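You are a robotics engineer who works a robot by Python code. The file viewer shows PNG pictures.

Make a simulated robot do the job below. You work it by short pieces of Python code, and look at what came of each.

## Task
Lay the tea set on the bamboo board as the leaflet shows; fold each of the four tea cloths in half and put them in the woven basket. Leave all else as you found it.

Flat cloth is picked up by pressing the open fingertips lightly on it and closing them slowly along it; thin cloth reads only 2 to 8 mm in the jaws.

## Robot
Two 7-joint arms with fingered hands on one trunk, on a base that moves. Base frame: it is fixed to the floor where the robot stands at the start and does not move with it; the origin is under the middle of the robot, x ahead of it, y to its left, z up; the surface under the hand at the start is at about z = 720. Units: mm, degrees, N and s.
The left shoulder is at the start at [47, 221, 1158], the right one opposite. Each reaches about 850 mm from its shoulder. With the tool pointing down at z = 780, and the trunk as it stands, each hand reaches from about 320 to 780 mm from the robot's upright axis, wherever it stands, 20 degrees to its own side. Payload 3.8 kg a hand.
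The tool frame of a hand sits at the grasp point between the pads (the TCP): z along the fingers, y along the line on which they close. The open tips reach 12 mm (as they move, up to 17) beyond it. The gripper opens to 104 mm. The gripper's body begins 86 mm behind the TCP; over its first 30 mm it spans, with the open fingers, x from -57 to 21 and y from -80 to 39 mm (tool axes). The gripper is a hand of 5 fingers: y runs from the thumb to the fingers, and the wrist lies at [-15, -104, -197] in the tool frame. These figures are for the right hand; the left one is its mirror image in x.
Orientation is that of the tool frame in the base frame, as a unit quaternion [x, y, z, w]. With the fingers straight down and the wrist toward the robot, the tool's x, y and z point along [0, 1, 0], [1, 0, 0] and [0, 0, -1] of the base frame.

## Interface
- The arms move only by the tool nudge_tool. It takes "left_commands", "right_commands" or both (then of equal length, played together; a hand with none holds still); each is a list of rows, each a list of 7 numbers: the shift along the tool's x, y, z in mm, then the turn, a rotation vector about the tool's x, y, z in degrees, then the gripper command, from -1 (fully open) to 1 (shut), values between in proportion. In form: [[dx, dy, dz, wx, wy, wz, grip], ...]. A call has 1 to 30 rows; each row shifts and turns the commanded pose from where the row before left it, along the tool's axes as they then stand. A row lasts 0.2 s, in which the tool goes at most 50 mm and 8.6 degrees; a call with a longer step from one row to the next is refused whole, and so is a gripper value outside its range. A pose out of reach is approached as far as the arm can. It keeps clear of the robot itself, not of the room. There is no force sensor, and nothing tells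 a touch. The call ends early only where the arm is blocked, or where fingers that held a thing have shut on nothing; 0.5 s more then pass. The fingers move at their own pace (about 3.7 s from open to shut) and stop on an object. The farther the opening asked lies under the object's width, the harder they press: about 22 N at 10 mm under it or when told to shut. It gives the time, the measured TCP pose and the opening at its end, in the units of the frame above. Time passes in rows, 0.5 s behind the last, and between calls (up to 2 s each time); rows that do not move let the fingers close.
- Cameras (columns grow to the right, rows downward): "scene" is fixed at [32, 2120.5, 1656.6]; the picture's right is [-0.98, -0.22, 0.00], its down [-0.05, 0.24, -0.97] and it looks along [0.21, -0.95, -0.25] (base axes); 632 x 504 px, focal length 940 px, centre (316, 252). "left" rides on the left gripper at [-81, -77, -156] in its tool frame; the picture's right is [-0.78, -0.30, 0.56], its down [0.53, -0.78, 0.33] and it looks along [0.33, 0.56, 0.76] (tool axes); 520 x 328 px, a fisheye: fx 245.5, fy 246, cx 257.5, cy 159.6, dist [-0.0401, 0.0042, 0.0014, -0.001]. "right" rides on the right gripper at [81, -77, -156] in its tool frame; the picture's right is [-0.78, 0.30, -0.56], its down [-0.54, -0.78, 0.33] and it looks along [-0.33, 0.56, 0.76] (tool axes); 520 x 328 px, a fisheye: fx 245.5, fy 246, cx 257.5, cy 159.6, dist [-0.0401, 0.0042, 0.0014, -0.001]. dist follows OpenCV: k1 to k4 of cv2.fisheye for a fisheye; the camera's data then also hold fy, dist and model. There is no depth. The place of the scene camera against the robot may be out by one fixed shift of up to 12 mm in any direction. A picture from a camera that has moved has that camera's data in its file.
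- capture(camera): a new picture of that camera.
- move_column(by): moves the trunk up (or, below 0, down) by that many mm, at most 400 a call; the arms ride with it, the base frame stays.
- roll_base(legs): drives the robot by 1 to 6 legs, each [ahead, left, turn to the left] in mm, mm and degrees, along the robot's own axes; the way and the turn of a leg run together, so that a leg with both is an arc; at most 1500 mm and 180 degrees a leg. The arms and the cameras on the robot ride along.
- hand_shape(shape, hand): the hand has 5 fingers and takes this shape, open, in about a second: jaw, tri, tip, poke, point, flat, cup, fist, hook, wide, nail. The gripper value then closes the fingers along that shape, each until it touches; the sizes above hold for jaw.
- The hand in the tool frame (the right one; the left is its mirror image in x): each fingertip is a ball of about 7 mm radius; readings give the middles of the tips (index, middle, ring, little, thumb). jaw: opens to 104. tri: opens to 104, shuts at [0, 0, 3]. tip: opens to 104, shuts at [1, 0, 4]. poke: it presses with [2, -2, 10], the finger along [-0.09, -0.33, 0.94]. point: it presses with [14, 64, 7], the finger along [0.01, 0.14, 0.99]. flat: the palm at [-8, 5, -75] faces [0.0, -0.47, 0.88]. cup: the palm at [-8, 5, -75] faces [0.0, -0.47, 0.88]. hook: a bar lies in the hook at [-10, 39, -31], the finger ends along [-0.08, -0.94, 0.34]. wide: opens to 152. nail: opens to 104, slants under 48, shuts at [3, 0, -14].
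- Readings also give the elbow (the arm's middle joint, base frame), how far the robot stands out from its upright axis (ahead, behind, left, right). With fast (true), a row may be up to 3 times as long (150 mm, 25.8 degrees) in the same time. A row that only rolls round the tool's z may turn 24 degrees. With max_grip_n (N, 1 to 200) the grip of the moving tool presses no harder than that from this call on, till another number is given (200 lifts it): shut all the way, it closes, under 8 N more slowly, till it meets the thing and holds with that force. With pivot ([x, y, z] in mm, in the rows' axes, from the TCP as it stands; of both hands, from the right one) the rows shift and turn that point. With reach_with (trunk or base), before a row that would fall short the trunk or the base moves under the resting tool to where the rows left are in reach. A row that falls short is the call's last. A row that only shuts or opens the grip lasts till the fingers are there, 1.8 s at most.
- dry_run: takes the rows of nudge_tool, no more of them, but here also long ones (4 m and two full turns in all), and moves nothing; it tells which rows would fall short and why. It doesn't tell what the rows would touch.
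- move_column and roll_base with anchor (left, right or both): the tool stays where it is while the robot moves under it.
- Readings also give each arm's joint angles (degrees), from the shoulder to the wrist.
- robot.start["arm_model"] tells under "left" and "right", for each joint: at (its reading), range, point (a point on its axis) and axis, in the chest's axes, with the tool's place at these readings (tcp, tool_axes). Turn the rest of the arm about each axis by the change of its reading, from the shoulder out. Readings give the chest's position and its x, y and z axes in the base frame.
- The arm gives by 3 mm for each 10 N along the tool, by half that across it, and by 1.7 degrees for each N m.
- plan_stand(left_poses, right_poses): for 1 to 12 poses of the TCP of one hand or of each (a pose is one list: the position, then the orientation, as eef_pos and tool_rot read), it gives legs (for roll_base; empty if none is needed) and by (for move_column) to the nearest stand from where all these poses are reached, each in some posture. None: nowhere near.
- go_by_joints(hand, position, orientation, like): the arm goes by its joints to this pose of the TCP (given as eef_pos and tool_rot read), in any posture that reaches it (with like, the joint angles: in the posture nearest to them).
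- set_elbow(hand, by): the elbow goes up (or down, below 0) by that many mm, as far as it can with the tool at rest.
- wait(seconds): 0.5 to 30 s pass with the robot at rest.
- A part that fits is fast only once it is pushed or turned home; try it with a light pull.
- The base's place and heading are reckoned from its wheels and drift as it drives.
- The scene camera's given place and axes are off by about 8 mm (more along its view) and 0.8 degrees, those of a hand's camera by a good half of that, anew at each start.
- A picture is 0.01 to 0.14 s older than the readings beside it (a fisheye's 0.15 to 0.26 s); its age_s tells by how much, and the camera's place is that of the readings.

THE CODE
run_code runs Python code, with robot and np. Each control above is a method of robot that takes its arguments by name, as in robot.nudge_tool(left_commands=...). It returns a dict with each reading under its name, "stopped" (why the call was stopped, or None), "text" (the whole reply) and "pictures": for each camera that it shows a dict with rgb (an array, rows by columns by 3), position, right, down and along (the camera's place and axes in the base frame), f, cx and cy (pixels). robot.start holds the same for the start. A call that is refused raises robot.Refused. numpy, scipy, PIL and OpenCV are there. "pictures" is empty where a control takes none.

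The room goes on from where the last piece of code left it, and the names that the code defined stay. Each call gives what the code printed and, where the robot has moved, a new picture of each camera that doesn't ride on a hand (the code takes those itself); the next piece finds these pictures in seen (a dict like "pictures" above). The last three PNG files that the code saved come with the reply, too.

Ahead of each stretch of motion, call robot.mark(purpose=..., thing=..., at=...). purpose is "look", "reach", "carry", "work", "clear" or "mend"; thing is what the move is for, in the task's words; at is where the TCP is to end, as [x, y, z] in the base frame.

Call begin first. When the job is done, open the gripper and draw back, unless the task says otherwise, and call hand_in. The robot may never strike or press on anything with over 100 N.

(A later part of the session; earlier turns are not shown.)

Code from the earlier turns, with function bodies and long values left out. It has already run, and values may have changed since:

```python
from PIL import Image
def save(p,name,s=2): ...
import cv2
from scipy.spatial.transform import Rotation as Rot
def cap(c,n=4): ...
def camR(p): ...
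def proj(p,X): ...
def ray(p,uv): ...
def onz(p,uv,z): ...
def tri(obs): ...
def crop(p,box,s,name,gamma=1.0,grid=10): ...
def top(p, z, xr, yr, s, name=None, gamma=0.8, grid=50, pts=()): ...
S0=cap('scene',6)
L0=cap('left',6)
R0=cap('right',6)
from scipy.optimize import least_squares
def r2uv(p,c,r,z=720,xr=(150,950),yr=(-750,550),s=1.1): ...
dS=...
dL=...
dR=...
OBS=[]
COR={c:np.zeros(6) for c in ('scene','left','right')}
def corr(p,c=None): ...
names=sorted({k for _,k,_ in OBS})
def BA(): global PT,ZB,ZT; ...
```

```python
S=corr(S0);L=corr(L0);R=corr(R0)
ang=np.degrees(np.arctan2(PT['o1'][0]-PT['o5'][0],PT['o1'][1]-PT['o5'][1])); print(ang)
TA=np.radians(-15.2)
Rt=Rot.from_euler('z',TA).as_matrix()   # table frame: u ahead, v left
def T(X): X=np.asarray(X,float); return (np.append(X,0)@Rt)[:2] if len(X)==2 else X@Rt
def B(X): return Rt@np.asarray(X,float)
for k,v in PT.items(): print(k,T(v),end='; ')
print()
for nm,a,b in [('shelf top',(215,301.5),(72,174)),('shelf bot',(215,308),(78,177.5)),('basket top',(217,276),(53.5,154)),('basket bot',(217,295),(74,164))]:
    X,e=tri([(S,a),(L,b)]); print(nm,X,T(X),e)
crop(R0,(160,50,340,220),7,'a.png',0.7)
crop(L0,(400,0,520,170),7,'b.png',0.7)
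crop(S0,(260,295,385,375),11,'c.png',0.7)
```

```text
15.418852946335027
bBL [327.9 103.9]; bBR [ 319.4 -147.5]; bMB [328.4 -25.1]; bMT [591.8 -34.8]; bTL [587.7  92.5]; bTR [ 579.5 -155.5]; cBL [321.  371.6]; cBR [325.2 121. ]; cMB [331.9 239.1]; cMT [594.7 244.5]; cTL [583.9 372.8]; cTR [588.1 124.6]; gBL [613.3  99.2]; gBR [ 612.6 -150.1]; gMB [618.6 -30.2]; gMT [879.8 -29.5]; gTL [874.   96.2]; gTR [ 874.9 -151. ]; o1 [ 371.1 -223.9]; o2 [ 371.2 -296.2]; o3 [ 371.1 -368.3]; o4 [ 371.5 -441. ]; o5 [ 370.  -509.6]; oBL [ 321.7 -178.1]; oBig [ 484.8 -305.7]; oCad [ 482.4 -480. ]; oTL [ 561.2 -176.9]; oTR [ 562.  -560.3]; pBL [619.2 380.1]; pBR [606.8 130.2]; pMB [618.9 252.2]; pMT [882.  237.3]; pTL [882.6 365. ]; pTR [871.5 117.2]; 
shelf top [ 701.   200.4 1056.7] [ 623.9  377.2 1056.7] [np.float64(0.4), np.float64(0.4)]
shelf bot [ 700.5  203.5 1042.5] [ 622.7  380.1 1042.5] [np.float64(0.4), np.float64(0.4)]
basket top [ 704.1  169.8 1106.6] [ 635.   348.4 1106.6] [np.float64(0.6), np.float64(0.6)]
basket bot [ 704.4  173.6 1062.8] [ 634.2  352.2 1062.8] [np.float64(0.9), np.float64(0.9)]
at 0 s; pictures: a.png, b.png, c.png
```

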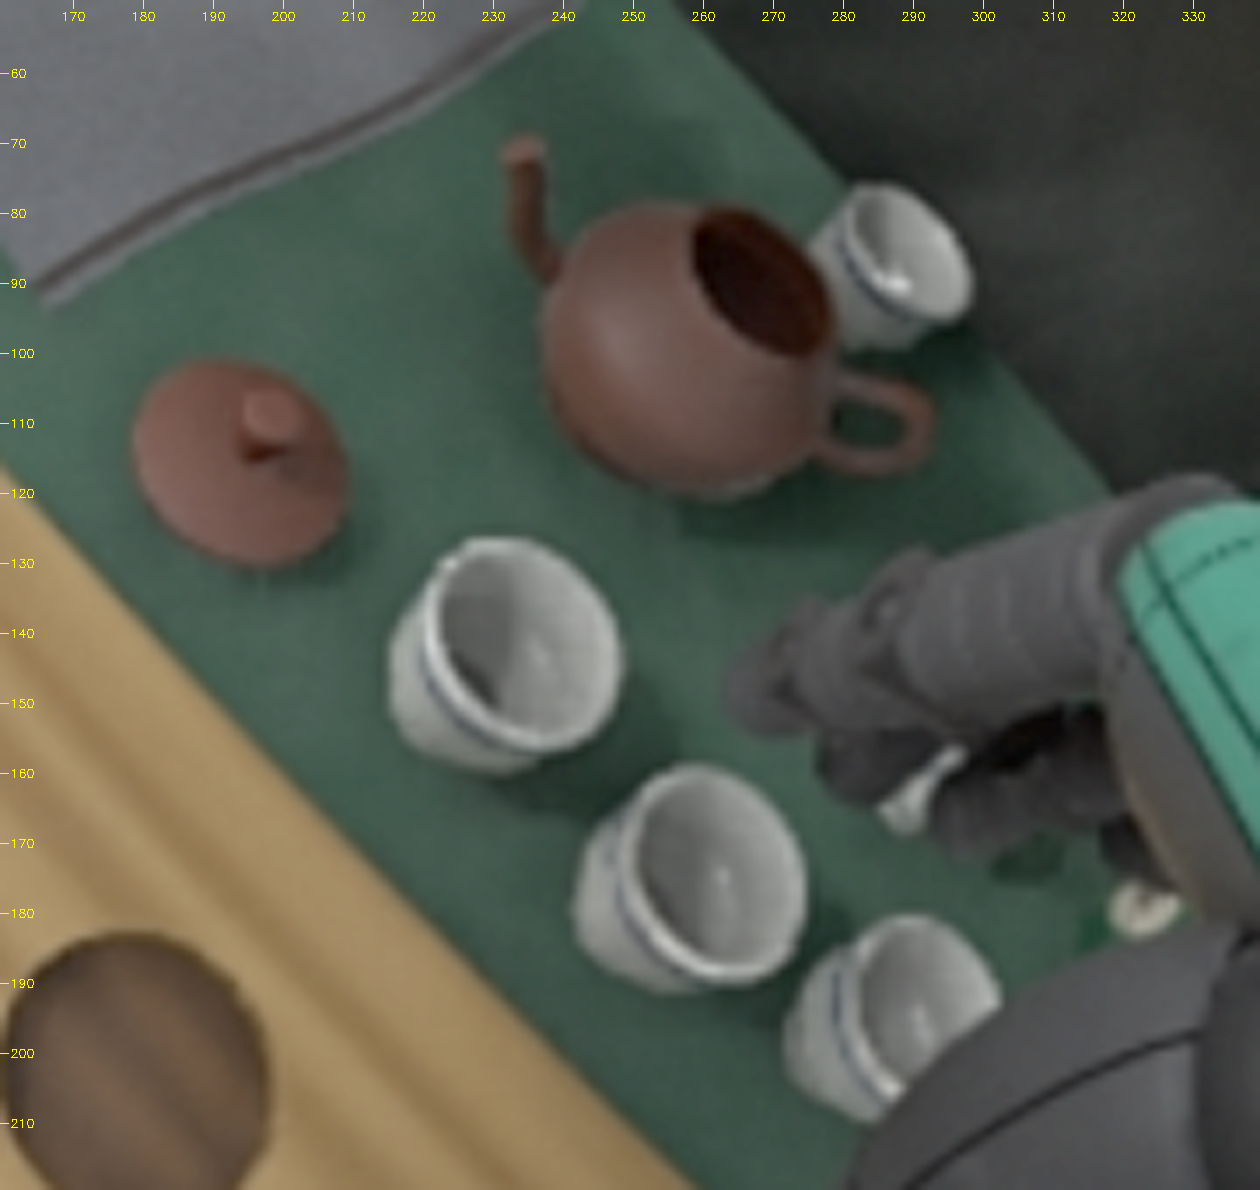

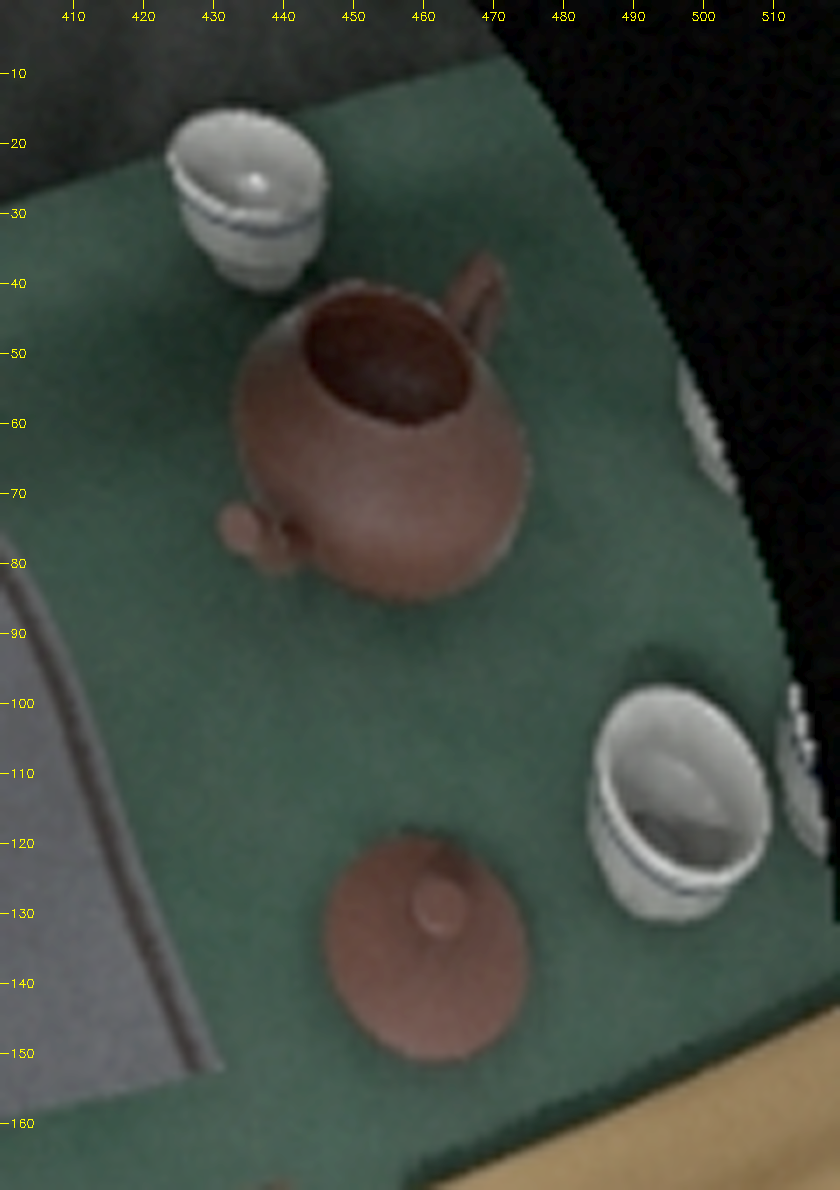

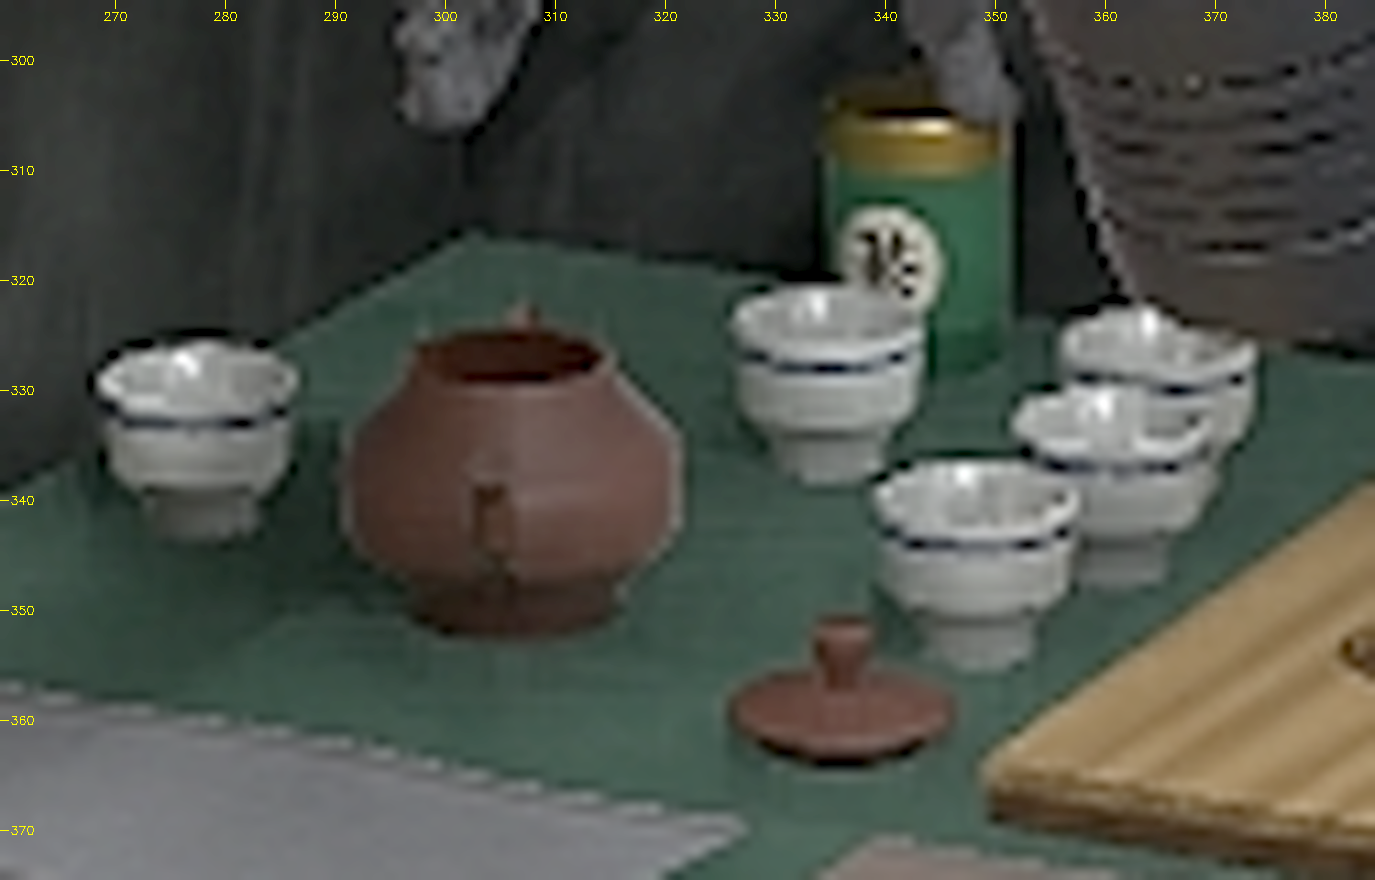

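```python
M={}
for nm,o in dict(pot=[(S,(306,327)),(L,(455,50.5)),(R,(268.5,90))],spout=[(S,(304.3,338.5)),(L,(433.5,75)),(R,(234.3,71))],knob=[(S,(336.3,351.5)),(L,(462,129)),(R,(198.2,108.7))],
  lid=[(S,(336,359)),(L,(460.4,135)),(R,(193.7,115.7))],A=[(S,(348.3,339.7)),(L,(497,112)),(R,(234,141.7))],B=[(S,(361,332.7)),(R,(261.3,174.5))],C=[(S,(365,326)),(R,(291,194))],E=[(S,(277.3,329)),(L,(435,23.3)),(R,(289.3,85.7))],
  handle=[(S,(307.3,322.8)),(L,(469,37)),(R,(291.5,107))]).items():
    X,e=tri(o); M[nm]=X; print(nm,X,T(X),np.array(e), 'mm/px',((X-S['position'])@S['along']/940.5).round(2))
print('D',T(onz(S,(334.7,323.7),M['A'][2])))
X=onz(S,(343,326.5),719); print('caddy',T(X),(X-S['position'])@S['along']/940.5, proj(S,X+[0,0,75]))
for nm,uv in dict(bFL=(217,276),bBL=(121,264),bBR=(215,230.5),bFR=(303.5,239.5)).items(): print(nm,T(onz(S,uv,1106)))
for nm,uv in dict(tBR=(302.5,315.7),tFR=(482,343),tFL=(344,473),tBL=(116,423)).items(): print(nm,T(onz(S,uv,719)))
def topT(p,z,ur,vr,s,name=None,gamma=0.8,grid=50,pts=()):
    q=dict(p)
    for k in ('position','right','down','along'): q[k]=np.array(p[k])@Rt
    return top(q,z,ur,vr,s,name,gamma,grid,pts)
topT(S,719,(250,950),(-650,450),1.3,'a.png')
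topT(R,733,(280,650),(-620,-130),2.5,'b.png')
```

```text
pot [ 649.7 -459.9  786.5] [ 747.6 -273.5  786.5] [0.4 0.6 0.4] mm/px 2.96
spout [ 639.  -384.1  778.9] [ 717.4 -203.1  778.9] [2.7 0.9 2.1] mm/px 2.88
knob [ 541.5 -370.6  748.3] [ 619.7 -215.7  748.3] [0.5 0.5 0.2] mm/px 2.85
lid [ 541.7 -371.4  724.9] [ 620.1 -216.4  724.9] [0.6 0.3 0.4] mm/px 2.86
A [ 521.  -451.5  757.1] [ 621.2 -299.1  757.1] [0.4 0.3 0.3] mm/px 2.93
B [ 495.6 -519.9  758.1] [ 614.5 -371.7  758.1] [0.1 0.1] mm/px 2.99
C [ 496.1 -590.7  756.7] [ 633.6 -440.   756.7] [0.8 0.8] mm/px 3.06
E [ 751.7 -512.4  756.6] [ 859.7 -297.4  756.6] [0.9 0.8 0.3] mm/px 3.04
handle [ 660.2 -522.9  779.7] [ 774.2 -331.5  779.7] [1.1 1.7 1.5] mm/px 3.03
D [ 725.8 -418.3  757.1]
caddy [ 742.  -508.9  719. ] 3.1883776930675345 [342.8 303.9]
bFL [ 637.6  344.9 1106. ]
bBL [ 908.7  349.2 1106. ]
bBR [ 913.3  -60.6 1106. ]
bFR [ 636.3  -63.2 1106. ]
tBR [ 913.6 -554.2  719. ]
tFR [ 294.7 -545.3  719. ]
tFL [296.2 395.  719. ]
tBL [909.6 404.2 719. ]
at 0 s; pictures: a.png, b.png
```

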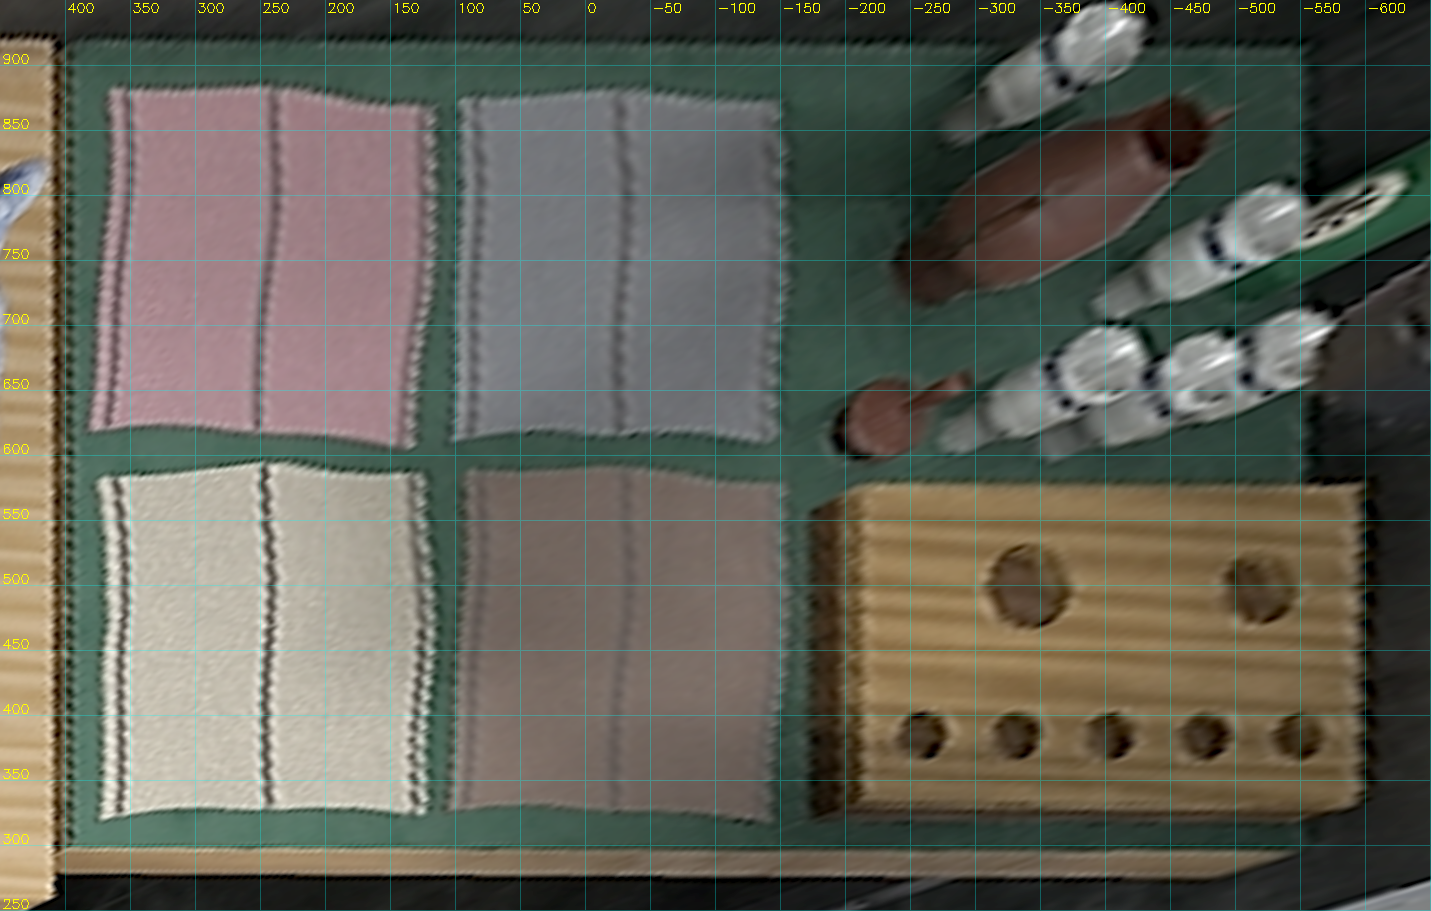

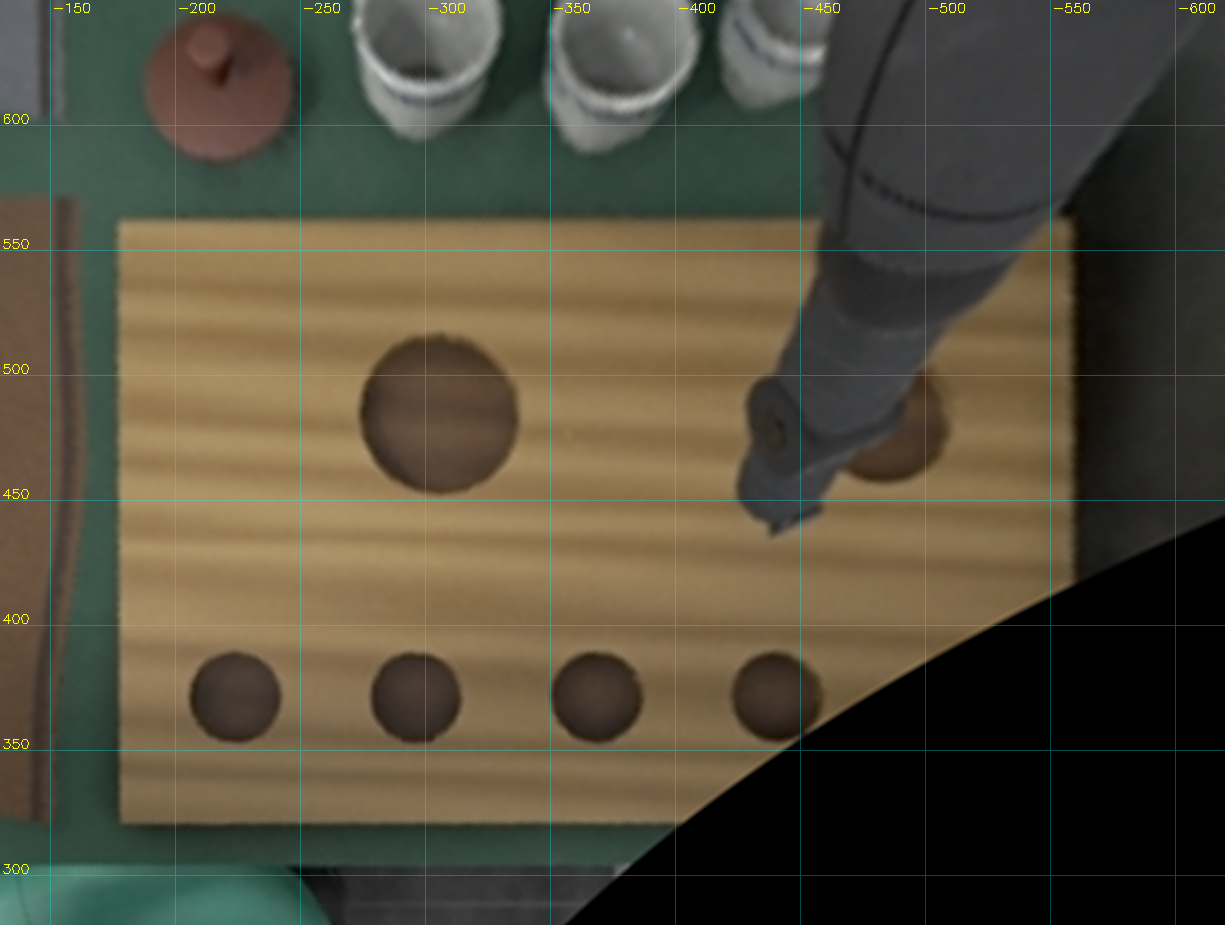

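```python
AM=robot.start['arm_model']
ST=dict(robot.start)
def upd(r):
    for k,v in r.items():
        if k not in('pictures','text'): ST[k]=v
    return r
def fk(h,q,ch=None):
    m=AM[h]; Rm=np.eye(3); t=np.zeros(3); pts=[]; axs=[]
    for i in range(7):
        p=Rm@np.array(m['point'][i])+t; a=Rm@np.array(m['axis'][i]); a/=np.linalg.norm(a)
        pts.append(p); axs.append(a)
        Q=Rot.from_rotvec(a*np.radians(q[i]-m['at'][i])).as_matrix()
        Rm=Q@Rm; t=Q@(t-p)+p
    tcp=Rm@np.array(m['tcp'])+t; Rt_=Rm@np.array(m['tool_axes']).T
    cp,ca=(ST['chest position'],ST['chest axes']) if ch is None else ch
    C=np.array(ca).T; cp=np.array(cp)
    return C@tcp+cp, C@Rt_, np.array(pts)@C.T+cp, np.array(axs)@C.T
for h in ('left','right'):
    p,Rr,pts,ax=fk(h,ST[h+'_joint angles']); print(p,ST[h+'_eef_pos']); print(pts)
    print('zero',fk(h,[0,0,0,0,0,0,0],([0,0,0],np.eye(3))))
def ori(yaw=0,tilt=0,roll=0):
    # table-frame yaw of tool y; tilt>0: fingers lean forward ; roll about forward axis
    R0_=np.array([[0,1,0],[1,0,0],[0,0,-1.]]).T
    return Rt@Rot.from_euler('z',yaw,degrees=True).as_matrix()@Rot.from_euler('x',roll,degrees=True).as_matrix()@Rot.from_euler('y',-tilt,degrees=True).as_matrix()@R0_
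def pose7(X,Rm): return [float(a) for a in list(B(X))+list(Rot.from_matrix(Rm).as_quat())]
ps=[pose7([747,-273,750],ori(23)),pose7([860,-297,745],ori(0,20)),pose7([371,-224,760],ori(30)),pose7([371,-510,760],ori(0)),pose7([742,-509,770],ori(0))]
r=robot.plan_stand(right_poses=ps); print(r['text'])
for p in ps: print(robot.plan_stand(right_poses=[p])['text'])
def cur(h): return np.array(ST[h+'_eef_pos']),Rot.from_quat(ST[h+'_tool_rot']).as_matrix()
def rowto(p0,R0_,p1,R1,g): return list(R0_.T@(p1-p0))+list(Rot.from_matrix(R0_.T@R1).as_rotvec(degrees=True))+[g]
r=robot.dry_run(right_commands=[[float(x) for x in rowto(*cur('right'),B([747,-273,750]),ori(23),-1)]]); print(r)
```

```text
[515.9 -99.7 981.2] [516.2, -99.6, 980.9]
[[  47.   152.1 1158.5]
 [  47.   221.1 1158.5]
 [ 131.3  229.9 1136.4]
 [ 333.1  222.2 1093.1]
 [ 377.7  125.2 1115.5]
 [ 411.6  -86.  1178.6]
 [ 444.7  -85.7 1134.6]]
zero (array([   4.5,  206.2, -840.2]), array([[ 0. ,  0.8, -0.6],
       [ 1. , -0. ,  0. ],
       [-0. , -0.6, -0.8]]), array([[  39.7,  152.2,    0.2],
       [  39.7,  221.2,    0.2],
       [  39.7,  221.2,  -87.4],
       [  69.4,  221.2, -291.8],
       [  39.8,  221.2, -396.8],
       [  39.8,  221.2, -619.8],
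       [  39.8,  221.2, -674.8]]), array([[ 0., -1.,  0.],
       [ 1.,  0.,  0.],
       [-0.,  0.,  1.],
       [-0., -1.,  0.],
       [-0.,  0.,  1.],
       [-0., -1.,  0.],
       [-0.,  0.,  1.]]))
[ 354.6 -447.   926.1] [354.7, -447.2, 925.3]
[[  47.  -152.  1158.6]
 [  47.  -221.1 1158.6]
 [  35.9 -277.9 1224.3]
 [  31.3 -427.4 1366.7]
 [ 109.1 -455.7 1295.7]
 [ 251.2 -461.5 1123.9]
 [ 284.  -461.6 1079.8]]
zero (array([   4.6, -206. , -840.1]), array([[-0. ,  0.8, -0.6],
       [ 1. , -0. , -0. ],
       [-0. , -0.6, -0.8]]), array([[  39.7, -151.9,    0.3],
       [  39.7, -221. ,    0.3],
       [  39.8, -221. ,  -87.2],
       [  69.3, -221. , -291.7],
       [  39.7, -221. , -396.6],
       [  39.7, -221. , -619.7],
       [  39.8, -221. , -674.7]]), array([[ 0., -1.,  0.],
       [-1.,  0., -0.],
       [ 0., -0., -1.],
       [-0., -1.,  0.],
       [ 0., -0., -1.],
       [ 0., -1.,  0.],
       [ 0., -0., -1.]]))
legs: [[75.0, 0.0, 0.0], [0.0, 0.0, 30.0]]
by: -200.0
legs: []
by: -200.0
legs: [[75.0, 0.0, 0.0]]
by: -200.0
legs: []
by: 0.0
legs: []
by: 0.0
legs: [[75.0, -75.0, 0.0]]
by: -200.0
{'stopped': None, 'text': 'right hand would fall short: row 1 (row 1: joint 1 at its end (1 is at the shoulder); short by 57.0 mm and 1.0 degrees; another posture of the arm reaches the last pose; with reach_with the robot looks for a place from which the rows are in reach)\nright fingertips at the last pose, as now bent (base frame): [[706.0, -445.0, 748.0], [709.0, -462.0, 747.0], [711.0, -479.0, 751.0], [711.0, -494.0, 770.0], [591.0, -467.0, 749.0]]', 'right hand would fall short': 'row 1 (row 1: joint 1 at its end (1 is at the shoulder); short by 57.0 mm and 1.0 degrees; another posture of the arm reaches the last pose; with reach_with the robot looks for a place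 from which the rows are in reach)', 'right fingertips at the last pose, as now bent (base frame)': [[706.0, -445.0, 748.0], [709.0, -462.0, 747.0], [711.0, -479.0, 751.0], [711.0, -494.0, 770.0], [591.0, -467.0, 749.0]], 'pictures': {}}
at 0 s; pictures: scene
```

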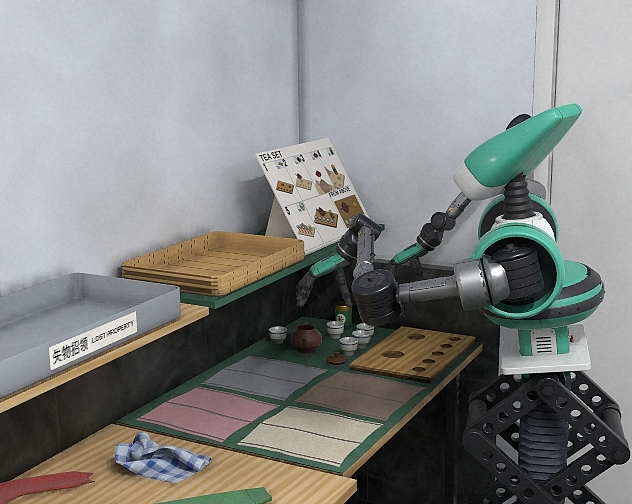

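```python
WR={'right':np.array([-15,-104,-197.]),'left':np.array([15,-104,-197.])}
def ik(h,p,Rm,q0,ch=None,elbow_z=None,it=60):
    q=np.array(q0,float); lo,hi=np.array(AM[h]['range']).T
    for i in range(it):
        tp,tr,pts,ax=fk(h,q,ch)
        e=np.concatenate([p-tp,200*Rot.from_matrix(Rm@tr.T).as_rotvec()])
        J=np.vstack([np.cross(ax,tp-pts).T,200*ax.T])
        if elbow_z is not None:
            je=np.array([np.cross(ax[k],pts[3]-pts[k])[2] if k<3 else 0 for k in range(7)])
            J=np.vstack([J,0.1*je]); e=np.append(e,0.1*(elbow_z-pts[3][2]))
        dq=np.degrees(J.T@np.linalg.solve(J@J.T+25*np.eye(len(e)),e))
        m=np.abs(dq).max()
        if m>15: dq*=15/m
        q=np.clip(q+dq,lo+2,hi-2)
        if m<0.02: break
    tp,tr,pts,ax=fk(h,q,ch)
    return q,np.linalg.norm(p-tp)+200*np.linalg.norm(Rot.from_matrix(Rm@tr.T).as_rotvec()),pts
def boxd(P,lo,hi): return np.linalg.norm(np.maximum(0,np.maximum(np.array(lo)-P,P-np.array(hi))),axis=-1)
def shelfd(P): return np.minimum(boxd(P,[622,-560,1042],[920,380,1057]),boxd(P,[633,-65,1057],[920,350,1106]))
def clear(h,q,ch=None):
    tp,tr,pts,ax=fk(h,q,ch); s=np.linspace(0,1,15)[:,None]
    E,W,W2=T(pts[3]),T(pts[5]),T(pts[6]); F=T(pts[4])
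    cam=T(tp+tr@np.array([81 if h=='right' else -81,-77,-156]))
    return dict(fore=shelfd(F+(W-F)*s).min().round(),wrist=shelfd(W).round(),cam=shelfd(cam).round(),elb=E.round(),W=W.round())
def chest(dz=0,du=0,dv=0,yaw=0):
    Q=Rot.from_euler('z',yaw,degrees=True).as_matrix()
    return (Q@np.array(robot.start['chest position'])+B([du,dv,dz]),np.array(robot.start['chest axes'])@Q.T)
qn={'right':[40,30,0,80,0,-60,0],'left':[40,30,0,80,0,-60,0]}
tests=dict(pot=([747,-273,750],ori(23,0)),potP=([485,-306,765],ori(0,0)),E=([860,-297,745],ori(0,0)),E20=([860,-297,745],ori(10,20)),cad=([742,-509,770],ori(0)),c1=([371,-224,760],ori(30)),c1b=([371,-224,760],ori(60)),c5=([371,-510,760],ori(0)))
for st in [(-100,0,0,0),(-150,50,0,0),(-150,50,0,-15),(-100,70,-60,-15)]:
    ch=chest(*st); print(st)
    for k,(X,Rm) in tests.items():
        q,e,pts=ik('right',B(X),Rm,qn['right'],ch,elbow_z=960); print('  ',k,q.round(),round(e),clear('right',q,ch))
crop(S0,(440,300,632,504),5,'a.png',0.6)
```

```text
(-100, 0, 0, 0)
   pot [ 62.  51. -45.  55.  73. -54. -16.] 0 {'fore': np.float64(95.0), 'wrist': np.float64(95.0), 'cam': np.float64(136.0), 'elb': array([ 329., -360.,  960.]), 'W': array([ 657., -328.,  947.])}
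   potP [-43.  60.  41. 130.  46. -62.  38.] 0 {'fore': np.float64(254.0), 'wrist': np.float64(254.0), 'cam': np.float64(246.0), 'elb': array([  91., -477.,  960.]), 'W': array([ 381., -321.,  962.])}
   E [ 74.  23.   9.  20.   8. -49. -12.] 53 {'fore': np.float64(98.0), 'wrist': np.float64(100.0), 'cam': np.float64(141.0), 'elb': array([ 382., -246.,  979.]), 'W': array([ 706., -297.,  942.])}
   E20 [ 78.  26.  10.   4.  42. -28. -52.] 16 {'fore': np.float64(127.0), 'wrist': np.float64(147.0), 'cam': np.float64(177.0), 'elb': array([ 384., -263.,  999.]), 'W': array([ 689., -329.,  895.])}
   cad [ 76.  44.  18.  12.  19. -56. -39.] 8 {'fore': np.float64(75.0), 'wrist': np.float64(76.0), 'cam': np.float64(117.0), 'elb': array([ 351., -350., 1011.]), 'W': array([ 631., -519.,  966.])}
   c1 [-58.  45.  46. 142.  56. -55.   6.] 77 {'fore': np.float64(338.0), 'wrist': np.float64(338.0), 'cam': np.float64(369.0), 'elb': array([   2., -458.,  960.]), 'W': array([ 300., -320.,  938.])}
   c1b [-53.  51.  48. 138.  84. -60. -34.] 0 {'fore': np.float64(302.0), 'wrist': np.float64(302.0), 'cam': np.float64(381.0), 'elb': array([  37., -469.,  960.]), 'W': array([ 332., -322.,  957.])}
   c5 [-60.  33.  69. 117.  78. -55. -14.] 0 {'fore': np.float64(365.0), 'wrist': np.float64(365.0), 'cam': np.float64(351.0), 'elb': array([ -49., -431.,  960.]), 'W': array([ 267., -525.,  957.])}
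(-150, 50, 0, 0)
   pot [ 70.  68. -64.  77.  81. -52.  -2.] 0 {'fore': np.float64(94.0), 'wrist': np.float64(95.0), 'cam': np.float64(136.0), 'elb': array([ 341., -421.,  960.]), 'W': array([ 657., -328.,  947.])}
   potP [-64.  56.  68. 142.  55. -62.  40.] 26 {'fore': np.float64(250.0), 'wrist': np.float64(250.0), 'cam': np.float64(238.0), 'elb': array([  96., -484.,  953.]), 'W': array([ 382., -321.,  971.])}
   E [ 82.  39. -61.  28.  66. -52.   2.] 0 {'fore': np.float64(97.0), 'wrist': np.float64(100.0), 'cam': np.float64(141.0), 'elb': array([ 427., -295.,  960.]), 'W': array([ 756., -312.,  942.])}
   E20 [ 80.  59. -83.  56.  81. -22.   7.] 0 {'fore': np.float64(129.0), 'wrist': np.float64(147.0), 'cam': np.float64(177.0), 'elb': array([ 379., -382.,  960.]), 'W': array([ 699., -341.,  895.])}
   cad [ 59.  72. -41.  52.  81. -56. -12.] 0 {'fore': np.float64(75.0), 'wrist': np.float64(75.0), 'cam': np.float64(116.0), 'elb': array([ 320., -438.,  960.]), 'W': array([ 638., -524.,  967.])}
   c1 [-64.  29.  66. 142.  72. -54.  -3.] 204 {'fore': np.float64(336.0), 'wrist': np.float64(336.0), 'cam': np.float64(341.0), 'elb': array([ -23., -418.,  919.]), 'W': array([ 306., -396.,  930.])}
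   c1b [-64.  43.  70. 142.  96. -60. -36.] 98 {'fore': np.float64(283.0), 'wrist': np.float64(283.0), 'cam': np.float64(349.0), 'elb': array([  36., -460.,  937.]), 'W': array([ 350., -365.,  964.])}
   c5 [-64.  26.  81. 124.  91. -55. -18.] 70 {'fore': np.float64(359.0), 'wrist': np.float64(359.0), 'cam': np.float64(337.0), 'elb': array([ -35., -410.,  924.]), 'W': array([ 272., -524.,  963.])}
(-150, 50, 0, -15)
   pot [ 84.  41. -76.  57.  84. -52.  -9.] 0 {'fore': np.float64(94.0), 'wrist': np.float64(95.0), 'cam': np.float64(136.0), 'elb': array([ 333., -389.,  960.]), 'W': array([ 657., -328.,  947.])}
   potP [-14.  80.  15. 133.  54. -64.  46.] 0 {'fore': np.float64(254.0), 'wrist': np.float64(254.0), 'cam': np.float64(246.0), 'elb': array([ 111., -510.,  960.]), 'W': array([ 381., -321.,  962.])}
   E [ 78.   7.   2.  24.   5. -53.  -9.] 50 {'fore': np.float64(105.0), 'wrist': np.float64(105.0), 'cam': np.float64(145.0), 'elb': array([ 381., -259.,  941.]), 'W': array([ 707., -302.,  937.])}
   E20 [ 84.  16. -61.  10.  93. -29. -37.] 1 {'fore': np.float64(135.0), 'wrist': np.float64(148.0), 'cam': np.float64(177.0), 'elb': array([ 382., -274.,  956.]), 'W': array([ 698., -340.,  894.])}
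   cad [ 80.  32.  -8.  22.  35. -63. -30.] 0 {'fore': np.float64(75.0), 'wrist': np.float64(75.0), 'cam': np.float64(116.0), 'elb': array([ 346., -370.,  962.]), 'W': array([ 637., -524.,  967.])}
   c1 [-60.  68.  55. 142.  63. -55.  17.] 129 {'fore': np.float64(324.0), 'wrist': np.float64(324.0), 'cam': np.float64(347.0), 'elb': array([  25., -501.,  960.]), 'W': array([ 315., -346.,  939.])}
   c1b [-50.  74.  48. 142.  92. -56. -25.] 0 {'fore': np.float64(302.0), 'wrist': np.float64(302.0), 'cam': np.float64(381.0), 'elb': array([  60., -508.,  960.]), 'W': array([ 332., -322.,  957.])}
   c5 [-64.  50.  74. 123.  84. -54.  -7.] 40 {'fore': np.float64(360.0), 'wrist': np.float64(360.0), 'cam': np.float64(341.0), 'elb': array([ -54., -465.,  948.]), 'W': array([ 269., -525.,  970.])}
(-100, 70, -60, -15)
   pot [ 71.  37. -64.  66.  67. -53.   1.] 0 {'fore': np.float64(95.0), 'wrist': np.float64(95.0), 'cam': np.float64(136.0), 'elb': array([ 346., -437.,  960.]), 'W': array([ 657., -328.,  947.])}
   potP [  9.  72. -18. 137.  36. -69.  55.] 0 {'fore': np.float64(254.0), 'wrist': np.float64(254.0), 'cam': np.float64(246.0), 'elb': array([ 149., -556.,  960.]), 'W': array([ 381., -321.,  962.])}
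   E [ 76.   3.   1.  19.   2. -50.  -3.] 29 {'fore': np.float64(96.0), 'wrist': np.float64(99.0), 'cam': np.float64(140.0), 'elb': array([ 401., -294.,  981.]), 'W': array([ 727., -309.,  943.])}
   E20 [ 74.  24. -67.  37.  66. -24.   2.] 0 {'fore': np.float64(133.0), 'wrist': np.float64(147.0), 'cam': np.float64(177.0), 'elb': array([ 378., -373.,  960.]), 'W': array([ 699., -340.,  895.])}
   cad [ 64.  46. -42.  53.  61. -57.  -4.] 0 {'fore': np.float64(75.0), 'wrist': np.float64(75.0), 'cam': np.float64(116.0), 'elb': array([ 311., -478.,  960.]), 'W': array([ 638., -524.,  967.])}
   c1 [-35.  67.  11. 142.  36. -60.  30.] 169 {'fore': np.float64(328.0), 'wrist': np.float64(328.0), 'cam': np.float64(359.0), 'elb': array([  69., -553.,  960.]), 'W': array([ 321., -347.,  911.])}
   c1b [-21.  70.   6. 142.  68. -56. -12.] 46 {'fore': np.float64(293.0), 'wrist': np.float64(293.0), 'cam': np.float64(369.0), 'elb': array([  99., -557.,  960.]), 'W': array([ 345., -338.,  946.])}
   c5 [-58.  41.  58. 133.  67. -55.  -1.] 0 {'fore': np.float64(365.0), 'wrist': np.float64(365.0), 'cam': np.float64(351.0), 'elb': array([ -61., -492.,  960.]), 'W': array([ 267., -525.,  957.])}
at 0 s; pictures: a.png
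```

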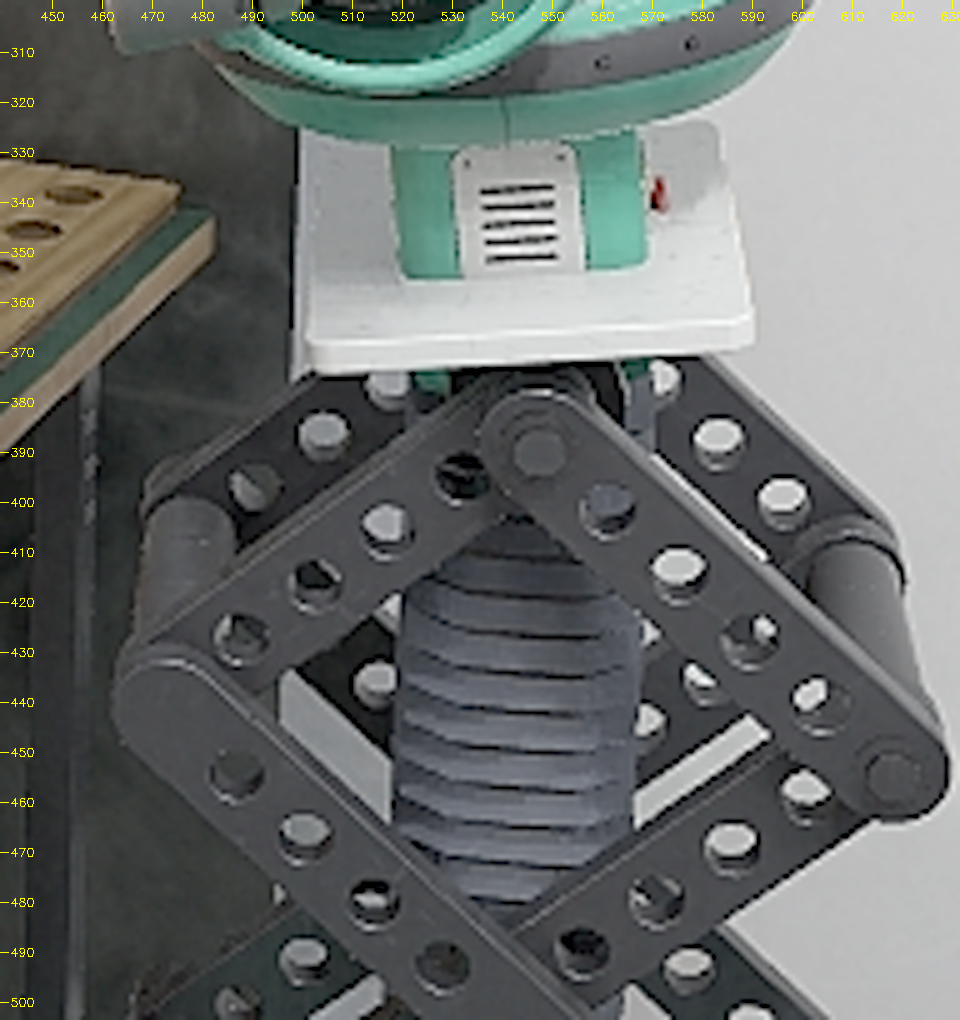

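```python
def hline(p,uv): 
    d=T(ray(p,uv)); o=T(p['position']); return o,d
for uvs,uvr in [((298.7,100),(413,150)),((298,20),(413,175))]:
    o1,d1=hline(S,uvs); o2,d2=hline(R,uvr)
    t=np.linalg.solve(np.array([d1[:2],-d2[:2]]).T,(o2-o1)[:2]); print(o1+t[0]*d1,o2+t[1]*d2)
crop(R0,(240,0,520,328),4,'a.png',0.5,20)
crop(S0,(280,200,500,504),4,'b.png',0.5,20)
```

```text
[ 970.7 -657.8 1417.5] [ 970.7 -657.8  886.7]
[1046.6 -800.4 1671.6] [1046.6 -800.4  816.4]
at 0 s; pictures: a.png, b.png
```

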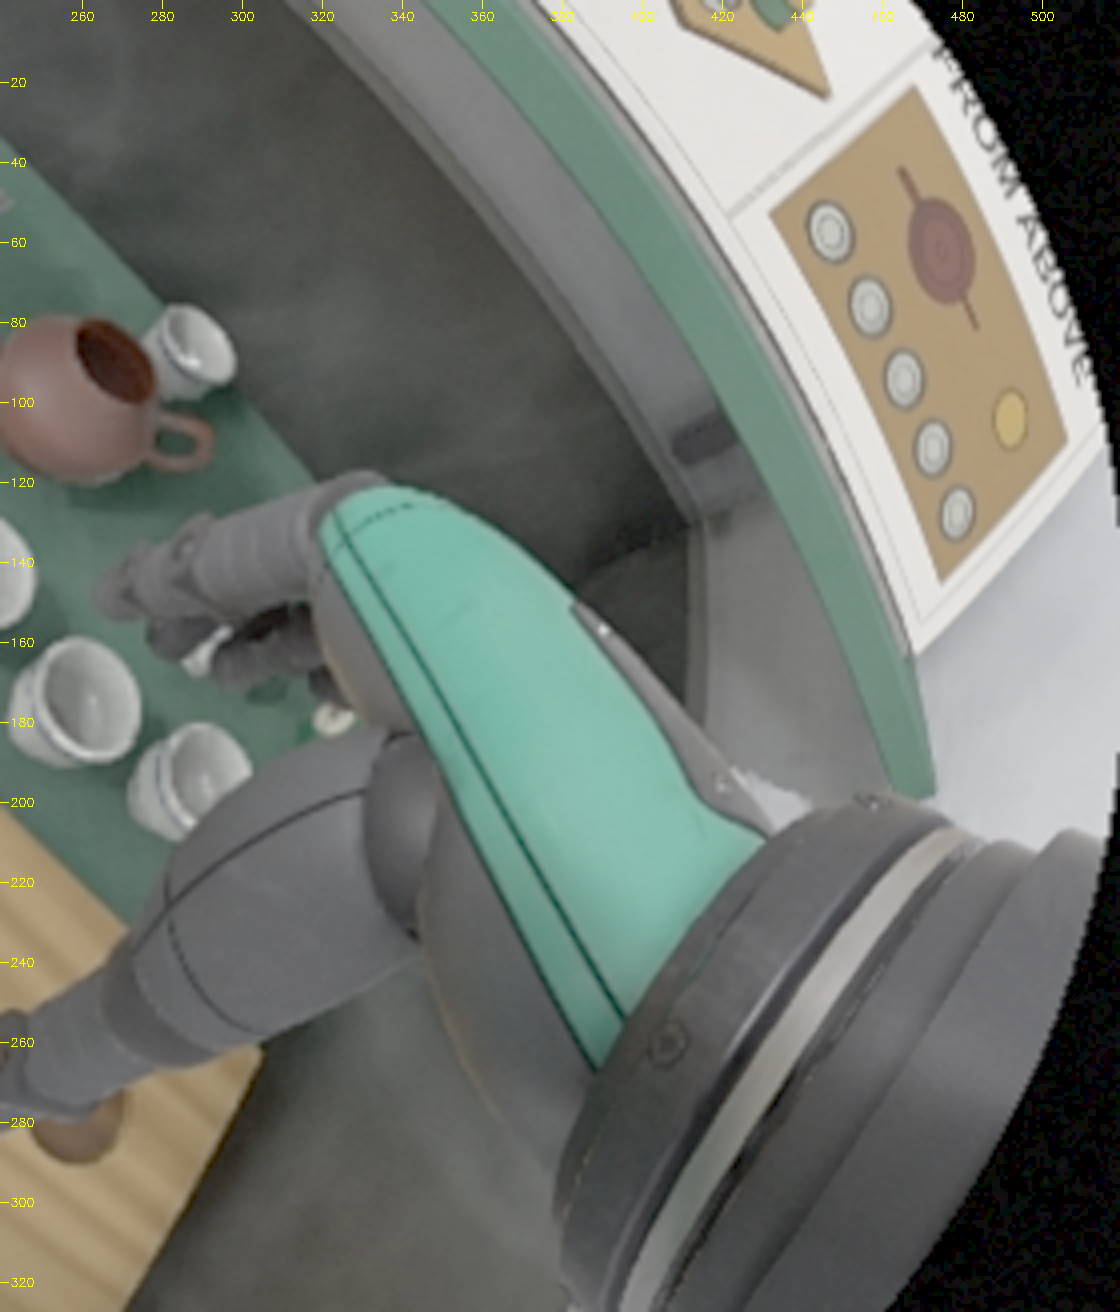

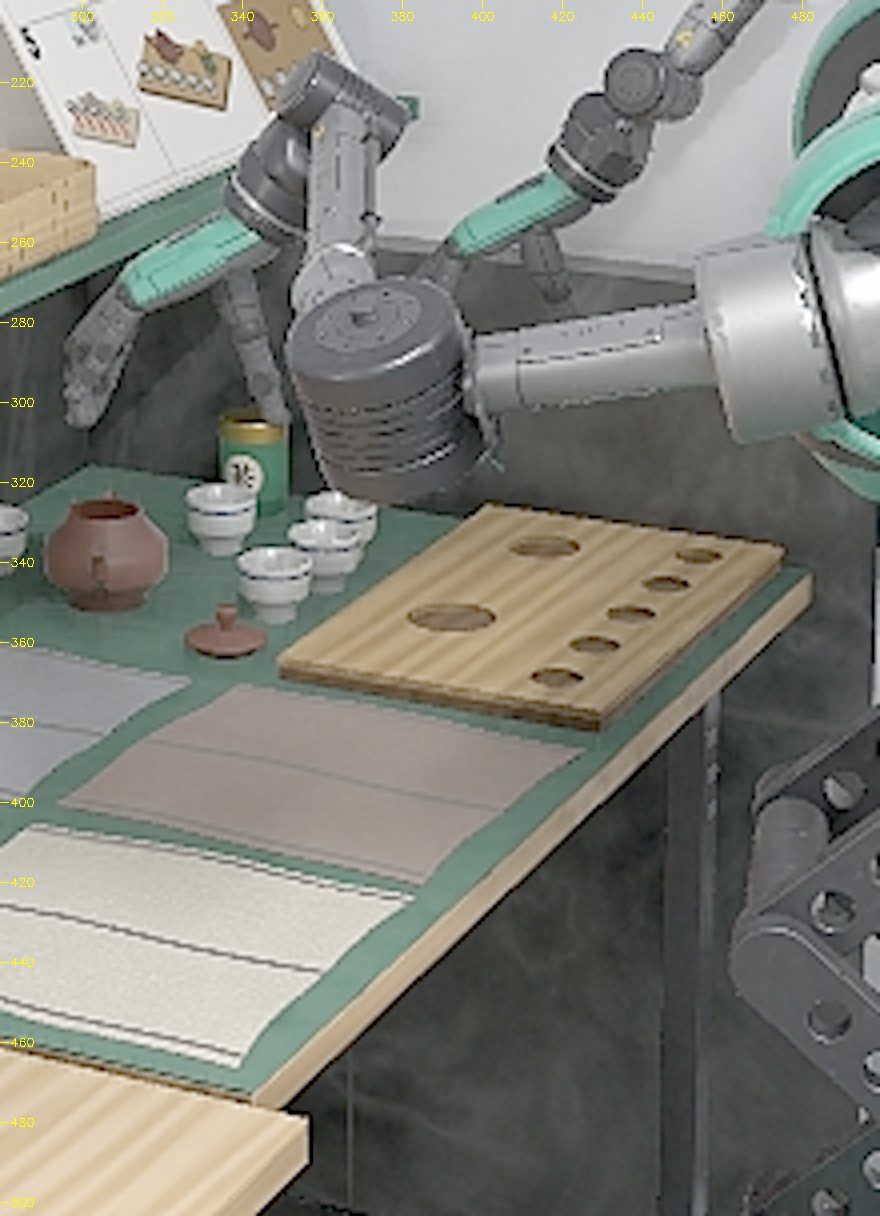

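```python
o1,d1=hline(S,(298.7,100)); o2,d2=hline(R,(413,131))
t=np.linalg.solve(np.array([d1[:2],-d2[:2]]).T,(o2-o1)[:2]); print(o2+t[1]*d2)
o,da=hline(S,(380,261)); _,db=hline(S,(452,268.5)); n=np.cross(da,db)
for uv in [(413.5,133),(413.5,155),(413.5,178)]:
    o2,d2=hline(R,uv); print(o2+d2*((o-o2)@n)/(d2@n))
X,e=tri([(S,(384,224)),(R,(473,197))]); print(T(X),e)
for uv in [(412,108),(421,101),(408,113)]:
    o2,d2=hline(R,uv); print('bracket',o2+d2*(925-o2[0])/d2[0])
for uv in [(536,10),(533,100)]:
    o2,d2=hline(S,uv); print('door edge',o2+d2*(-640-o2[1])/d2[1])
print('leg',[ (lambda o,d:o+d*(-500-o[1])/d[1])(*hline(S,uv)) for uv in [(446,400),(458,400)]])
```

```text
[ 927.1 -578.5  928.1]
[ 938.6 -590.6  923.3]
[ 835.9 -586.4  925.2]
[ 765.2 -593.2  923.8]
[ 619.3 -550.5 1055. ] [np.float64(0.4), np.float64(0.4)]
bracket [ 925.  -520.1  958.3]
bracket [ 925.  -515.2  988.8]
bracket [ 925.  -526.8  941.9]
door edge [ 196.9 -640.  1687.2]
door edge [ 195.1 -640.  1437.5]
leg [array([ 388.6, -500. ,  535.7]), array([ 350.3, -500. ,  542.6])]
at 0 s; pictures: none, as the robot has not moved
```

```python
def draw(p,pts,name,s=3,gamma=0.7,box=None):
    a=p['rgb']; x0=y0=0
    if box: x0,y0,x1,y1=box; a=a[y0:y1,x0:x1]
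    a=cv2.resize(a,None,fx=s,fy=s,interpolation=cv2.INTER_CUBIC); a=(255*(a/255.)**gamma).astype(np.uint8).copy()
    for X in pts:
        X=np.asarray(X,float)
        if X.ndim==1:
            uv=(proj(p,X)-[x0,y0]+.5)*s; cv2.drawMarker(a,tuple(int(round(v)) for v in uv),(255,0,0),cv2.MARKER_CROSS,9,1)
        else:
            uv=(proj(p,X)-[x0,y0]+.5)*s; cv2.polylines(a,[(uv*16).round().astype(np.int32)],False,(255,255,0),1,cv2.LINE_AA,4)
    Image.fromarray(a).save(name)
def circ(X,r): t=np.linspace(0,2*np.pi,40); return np.asarray(X)+r*np.stack([np.cos(t),np.sin(t),0*t],-1)
def ball(p,X,r):
    d=X-p['position']; d/=np.linalg.norm(d); a=np.cross(d,[0,0,1.]); a/=np.linalg.norm(a); b=np.cross(d,a); t=np.linspace(0,2*np.pi,30)[:,None]
    return X+r*(np.cos(t)*a+np.sin(t)*b)
def tips(h): p,Rm=cur(h); return p+np.array(ST[h+'_fingertips'])@Rm.T
draw(R,[ball(R,x,7) for x in tips('right')],'a.png',6,0.6,(200,110,380,310))
draw(S,[ball(S,x,7) for h in('left','right') for x in tips(h)]+[np.array([B([u,-590,z]) for u,z in [(-100,900),(250,900),(250,1150),(-100,1150),(-100,900)]])],'b.png',4,0.7,(280,130,632,340))
ch=chest(-80)
q0=np.array(ST['right_joint angles'])
for X,yaw in (([600,-335,850],23),([640,-320,830],23)):
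  q1,e,pts=ik('right',B(X),ori(yaw,10),qn['right'],ch,elbow_z=930); print(q1,e)
  for s in np.linspace(0,1,9):
    tp,tr,pts,ax=fk('right',q0+(q1-q0)*s,ch); print(T(tp).round(),'z',T(tr[:,2]).round(2).tolist(),'W',T(pts[5]).round(),'E',T(pts[3]).round())
```

```text
[ -3.6  57.3  27.6 103.8  69.  -63.3 -11. ] 0.00015160306613671047
[ 459. -338.  846.] z [-0.01, -0.0, -1.0] W [ 363. -380. 1044.] E [ 142. -404. 1287.]
[ 528. -281.  861.] z [0.22, 0.05, -0.97] W [ 398. -347. 1031.] E [ 167. -430. 1250.]
[ 586. -244.  887.] z [0.41, 0.08, -0.91] W [ 427. -317. 1026.] E [ 187. -450. 1209.]
[ 630. -233.  914.] z [0.54, 0.04, -0.84] W [ 449. -295. 1029.] E [ 201. -465. 1163.]
[ 659. -245.  929.] z [0.57, -0.03, -0.82] W [ 467. -286. 1037.] E [ 208. -473. 1116.]
[ 669. -271.  926.] z [0.52, -0.1, -0.85] W [ 481. -292. 1046.] E [ 208. -475. 1067.]
[ 660. -299.  906.] z [0.4, -0.11, -0.91] W [ 489. -315. 1050.] E [ 201. -471. 1019.]
[ 636. -321.  878.] z [0.26, -0.05, -0.96] W [ 490. -353. 1045.] E [ 187. -462.  973.]
[ 600. -335.  850.] z [0.16, 0.07, -0.98] W [ 480. -402. 1026.] E [ 168. -446.  930.]
[  9.6  57.8  13.   95.4  66.7 -59.9 -11.3] 4.2232707609640626e-05
[ 459. -338.  846.] z [-0.01, -0.0, -1.0] W [ 363. -380. 1044.] E [ 142. -404. 1287.]
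[ 532. -296.  865.] z [0.23, 0.04, -0.97] W [ 399. -357. 1034.] E [ 162. -432. 1250.]
[ 594. -273.  892.] z [0.43, 0.04, -0.9] W [ 430. -336. 1030.] E [ 179. -453. 1209.]
[ 643. -270.  918.] z [0.55, -0.0, -0.83] W [ 456. -320. 1031.] E [ 193. -467. 1164.]
[ 674. -286.  930.] z [0.59, -0.09, -0.81] W [ 479. -313. 1036.] E [ 203. -475. 1116.]
[ 687. -308.  923.] z [0.53, -0.15, -0.84] W [ 497. -317. 1040.] E [ 209. -475. 1068.]
[ 683. -326.  898.] z [0.41, -0.15, -0.9] W [ 510. -332. 1039.] E [ 211. -468. 1020.]
[ 666. -330.  863.] z [0.27, -0.07, -0.96] W [ 518. -356. 1029.] E [ 209. -454.  974.]
[ 640. -320.  830.] z [0.16, 0.07, -0.98] W [ 520. -387. 1006.] E [ 203. -434.  930.]
at 0 s; pictures: a.png, b.png
```

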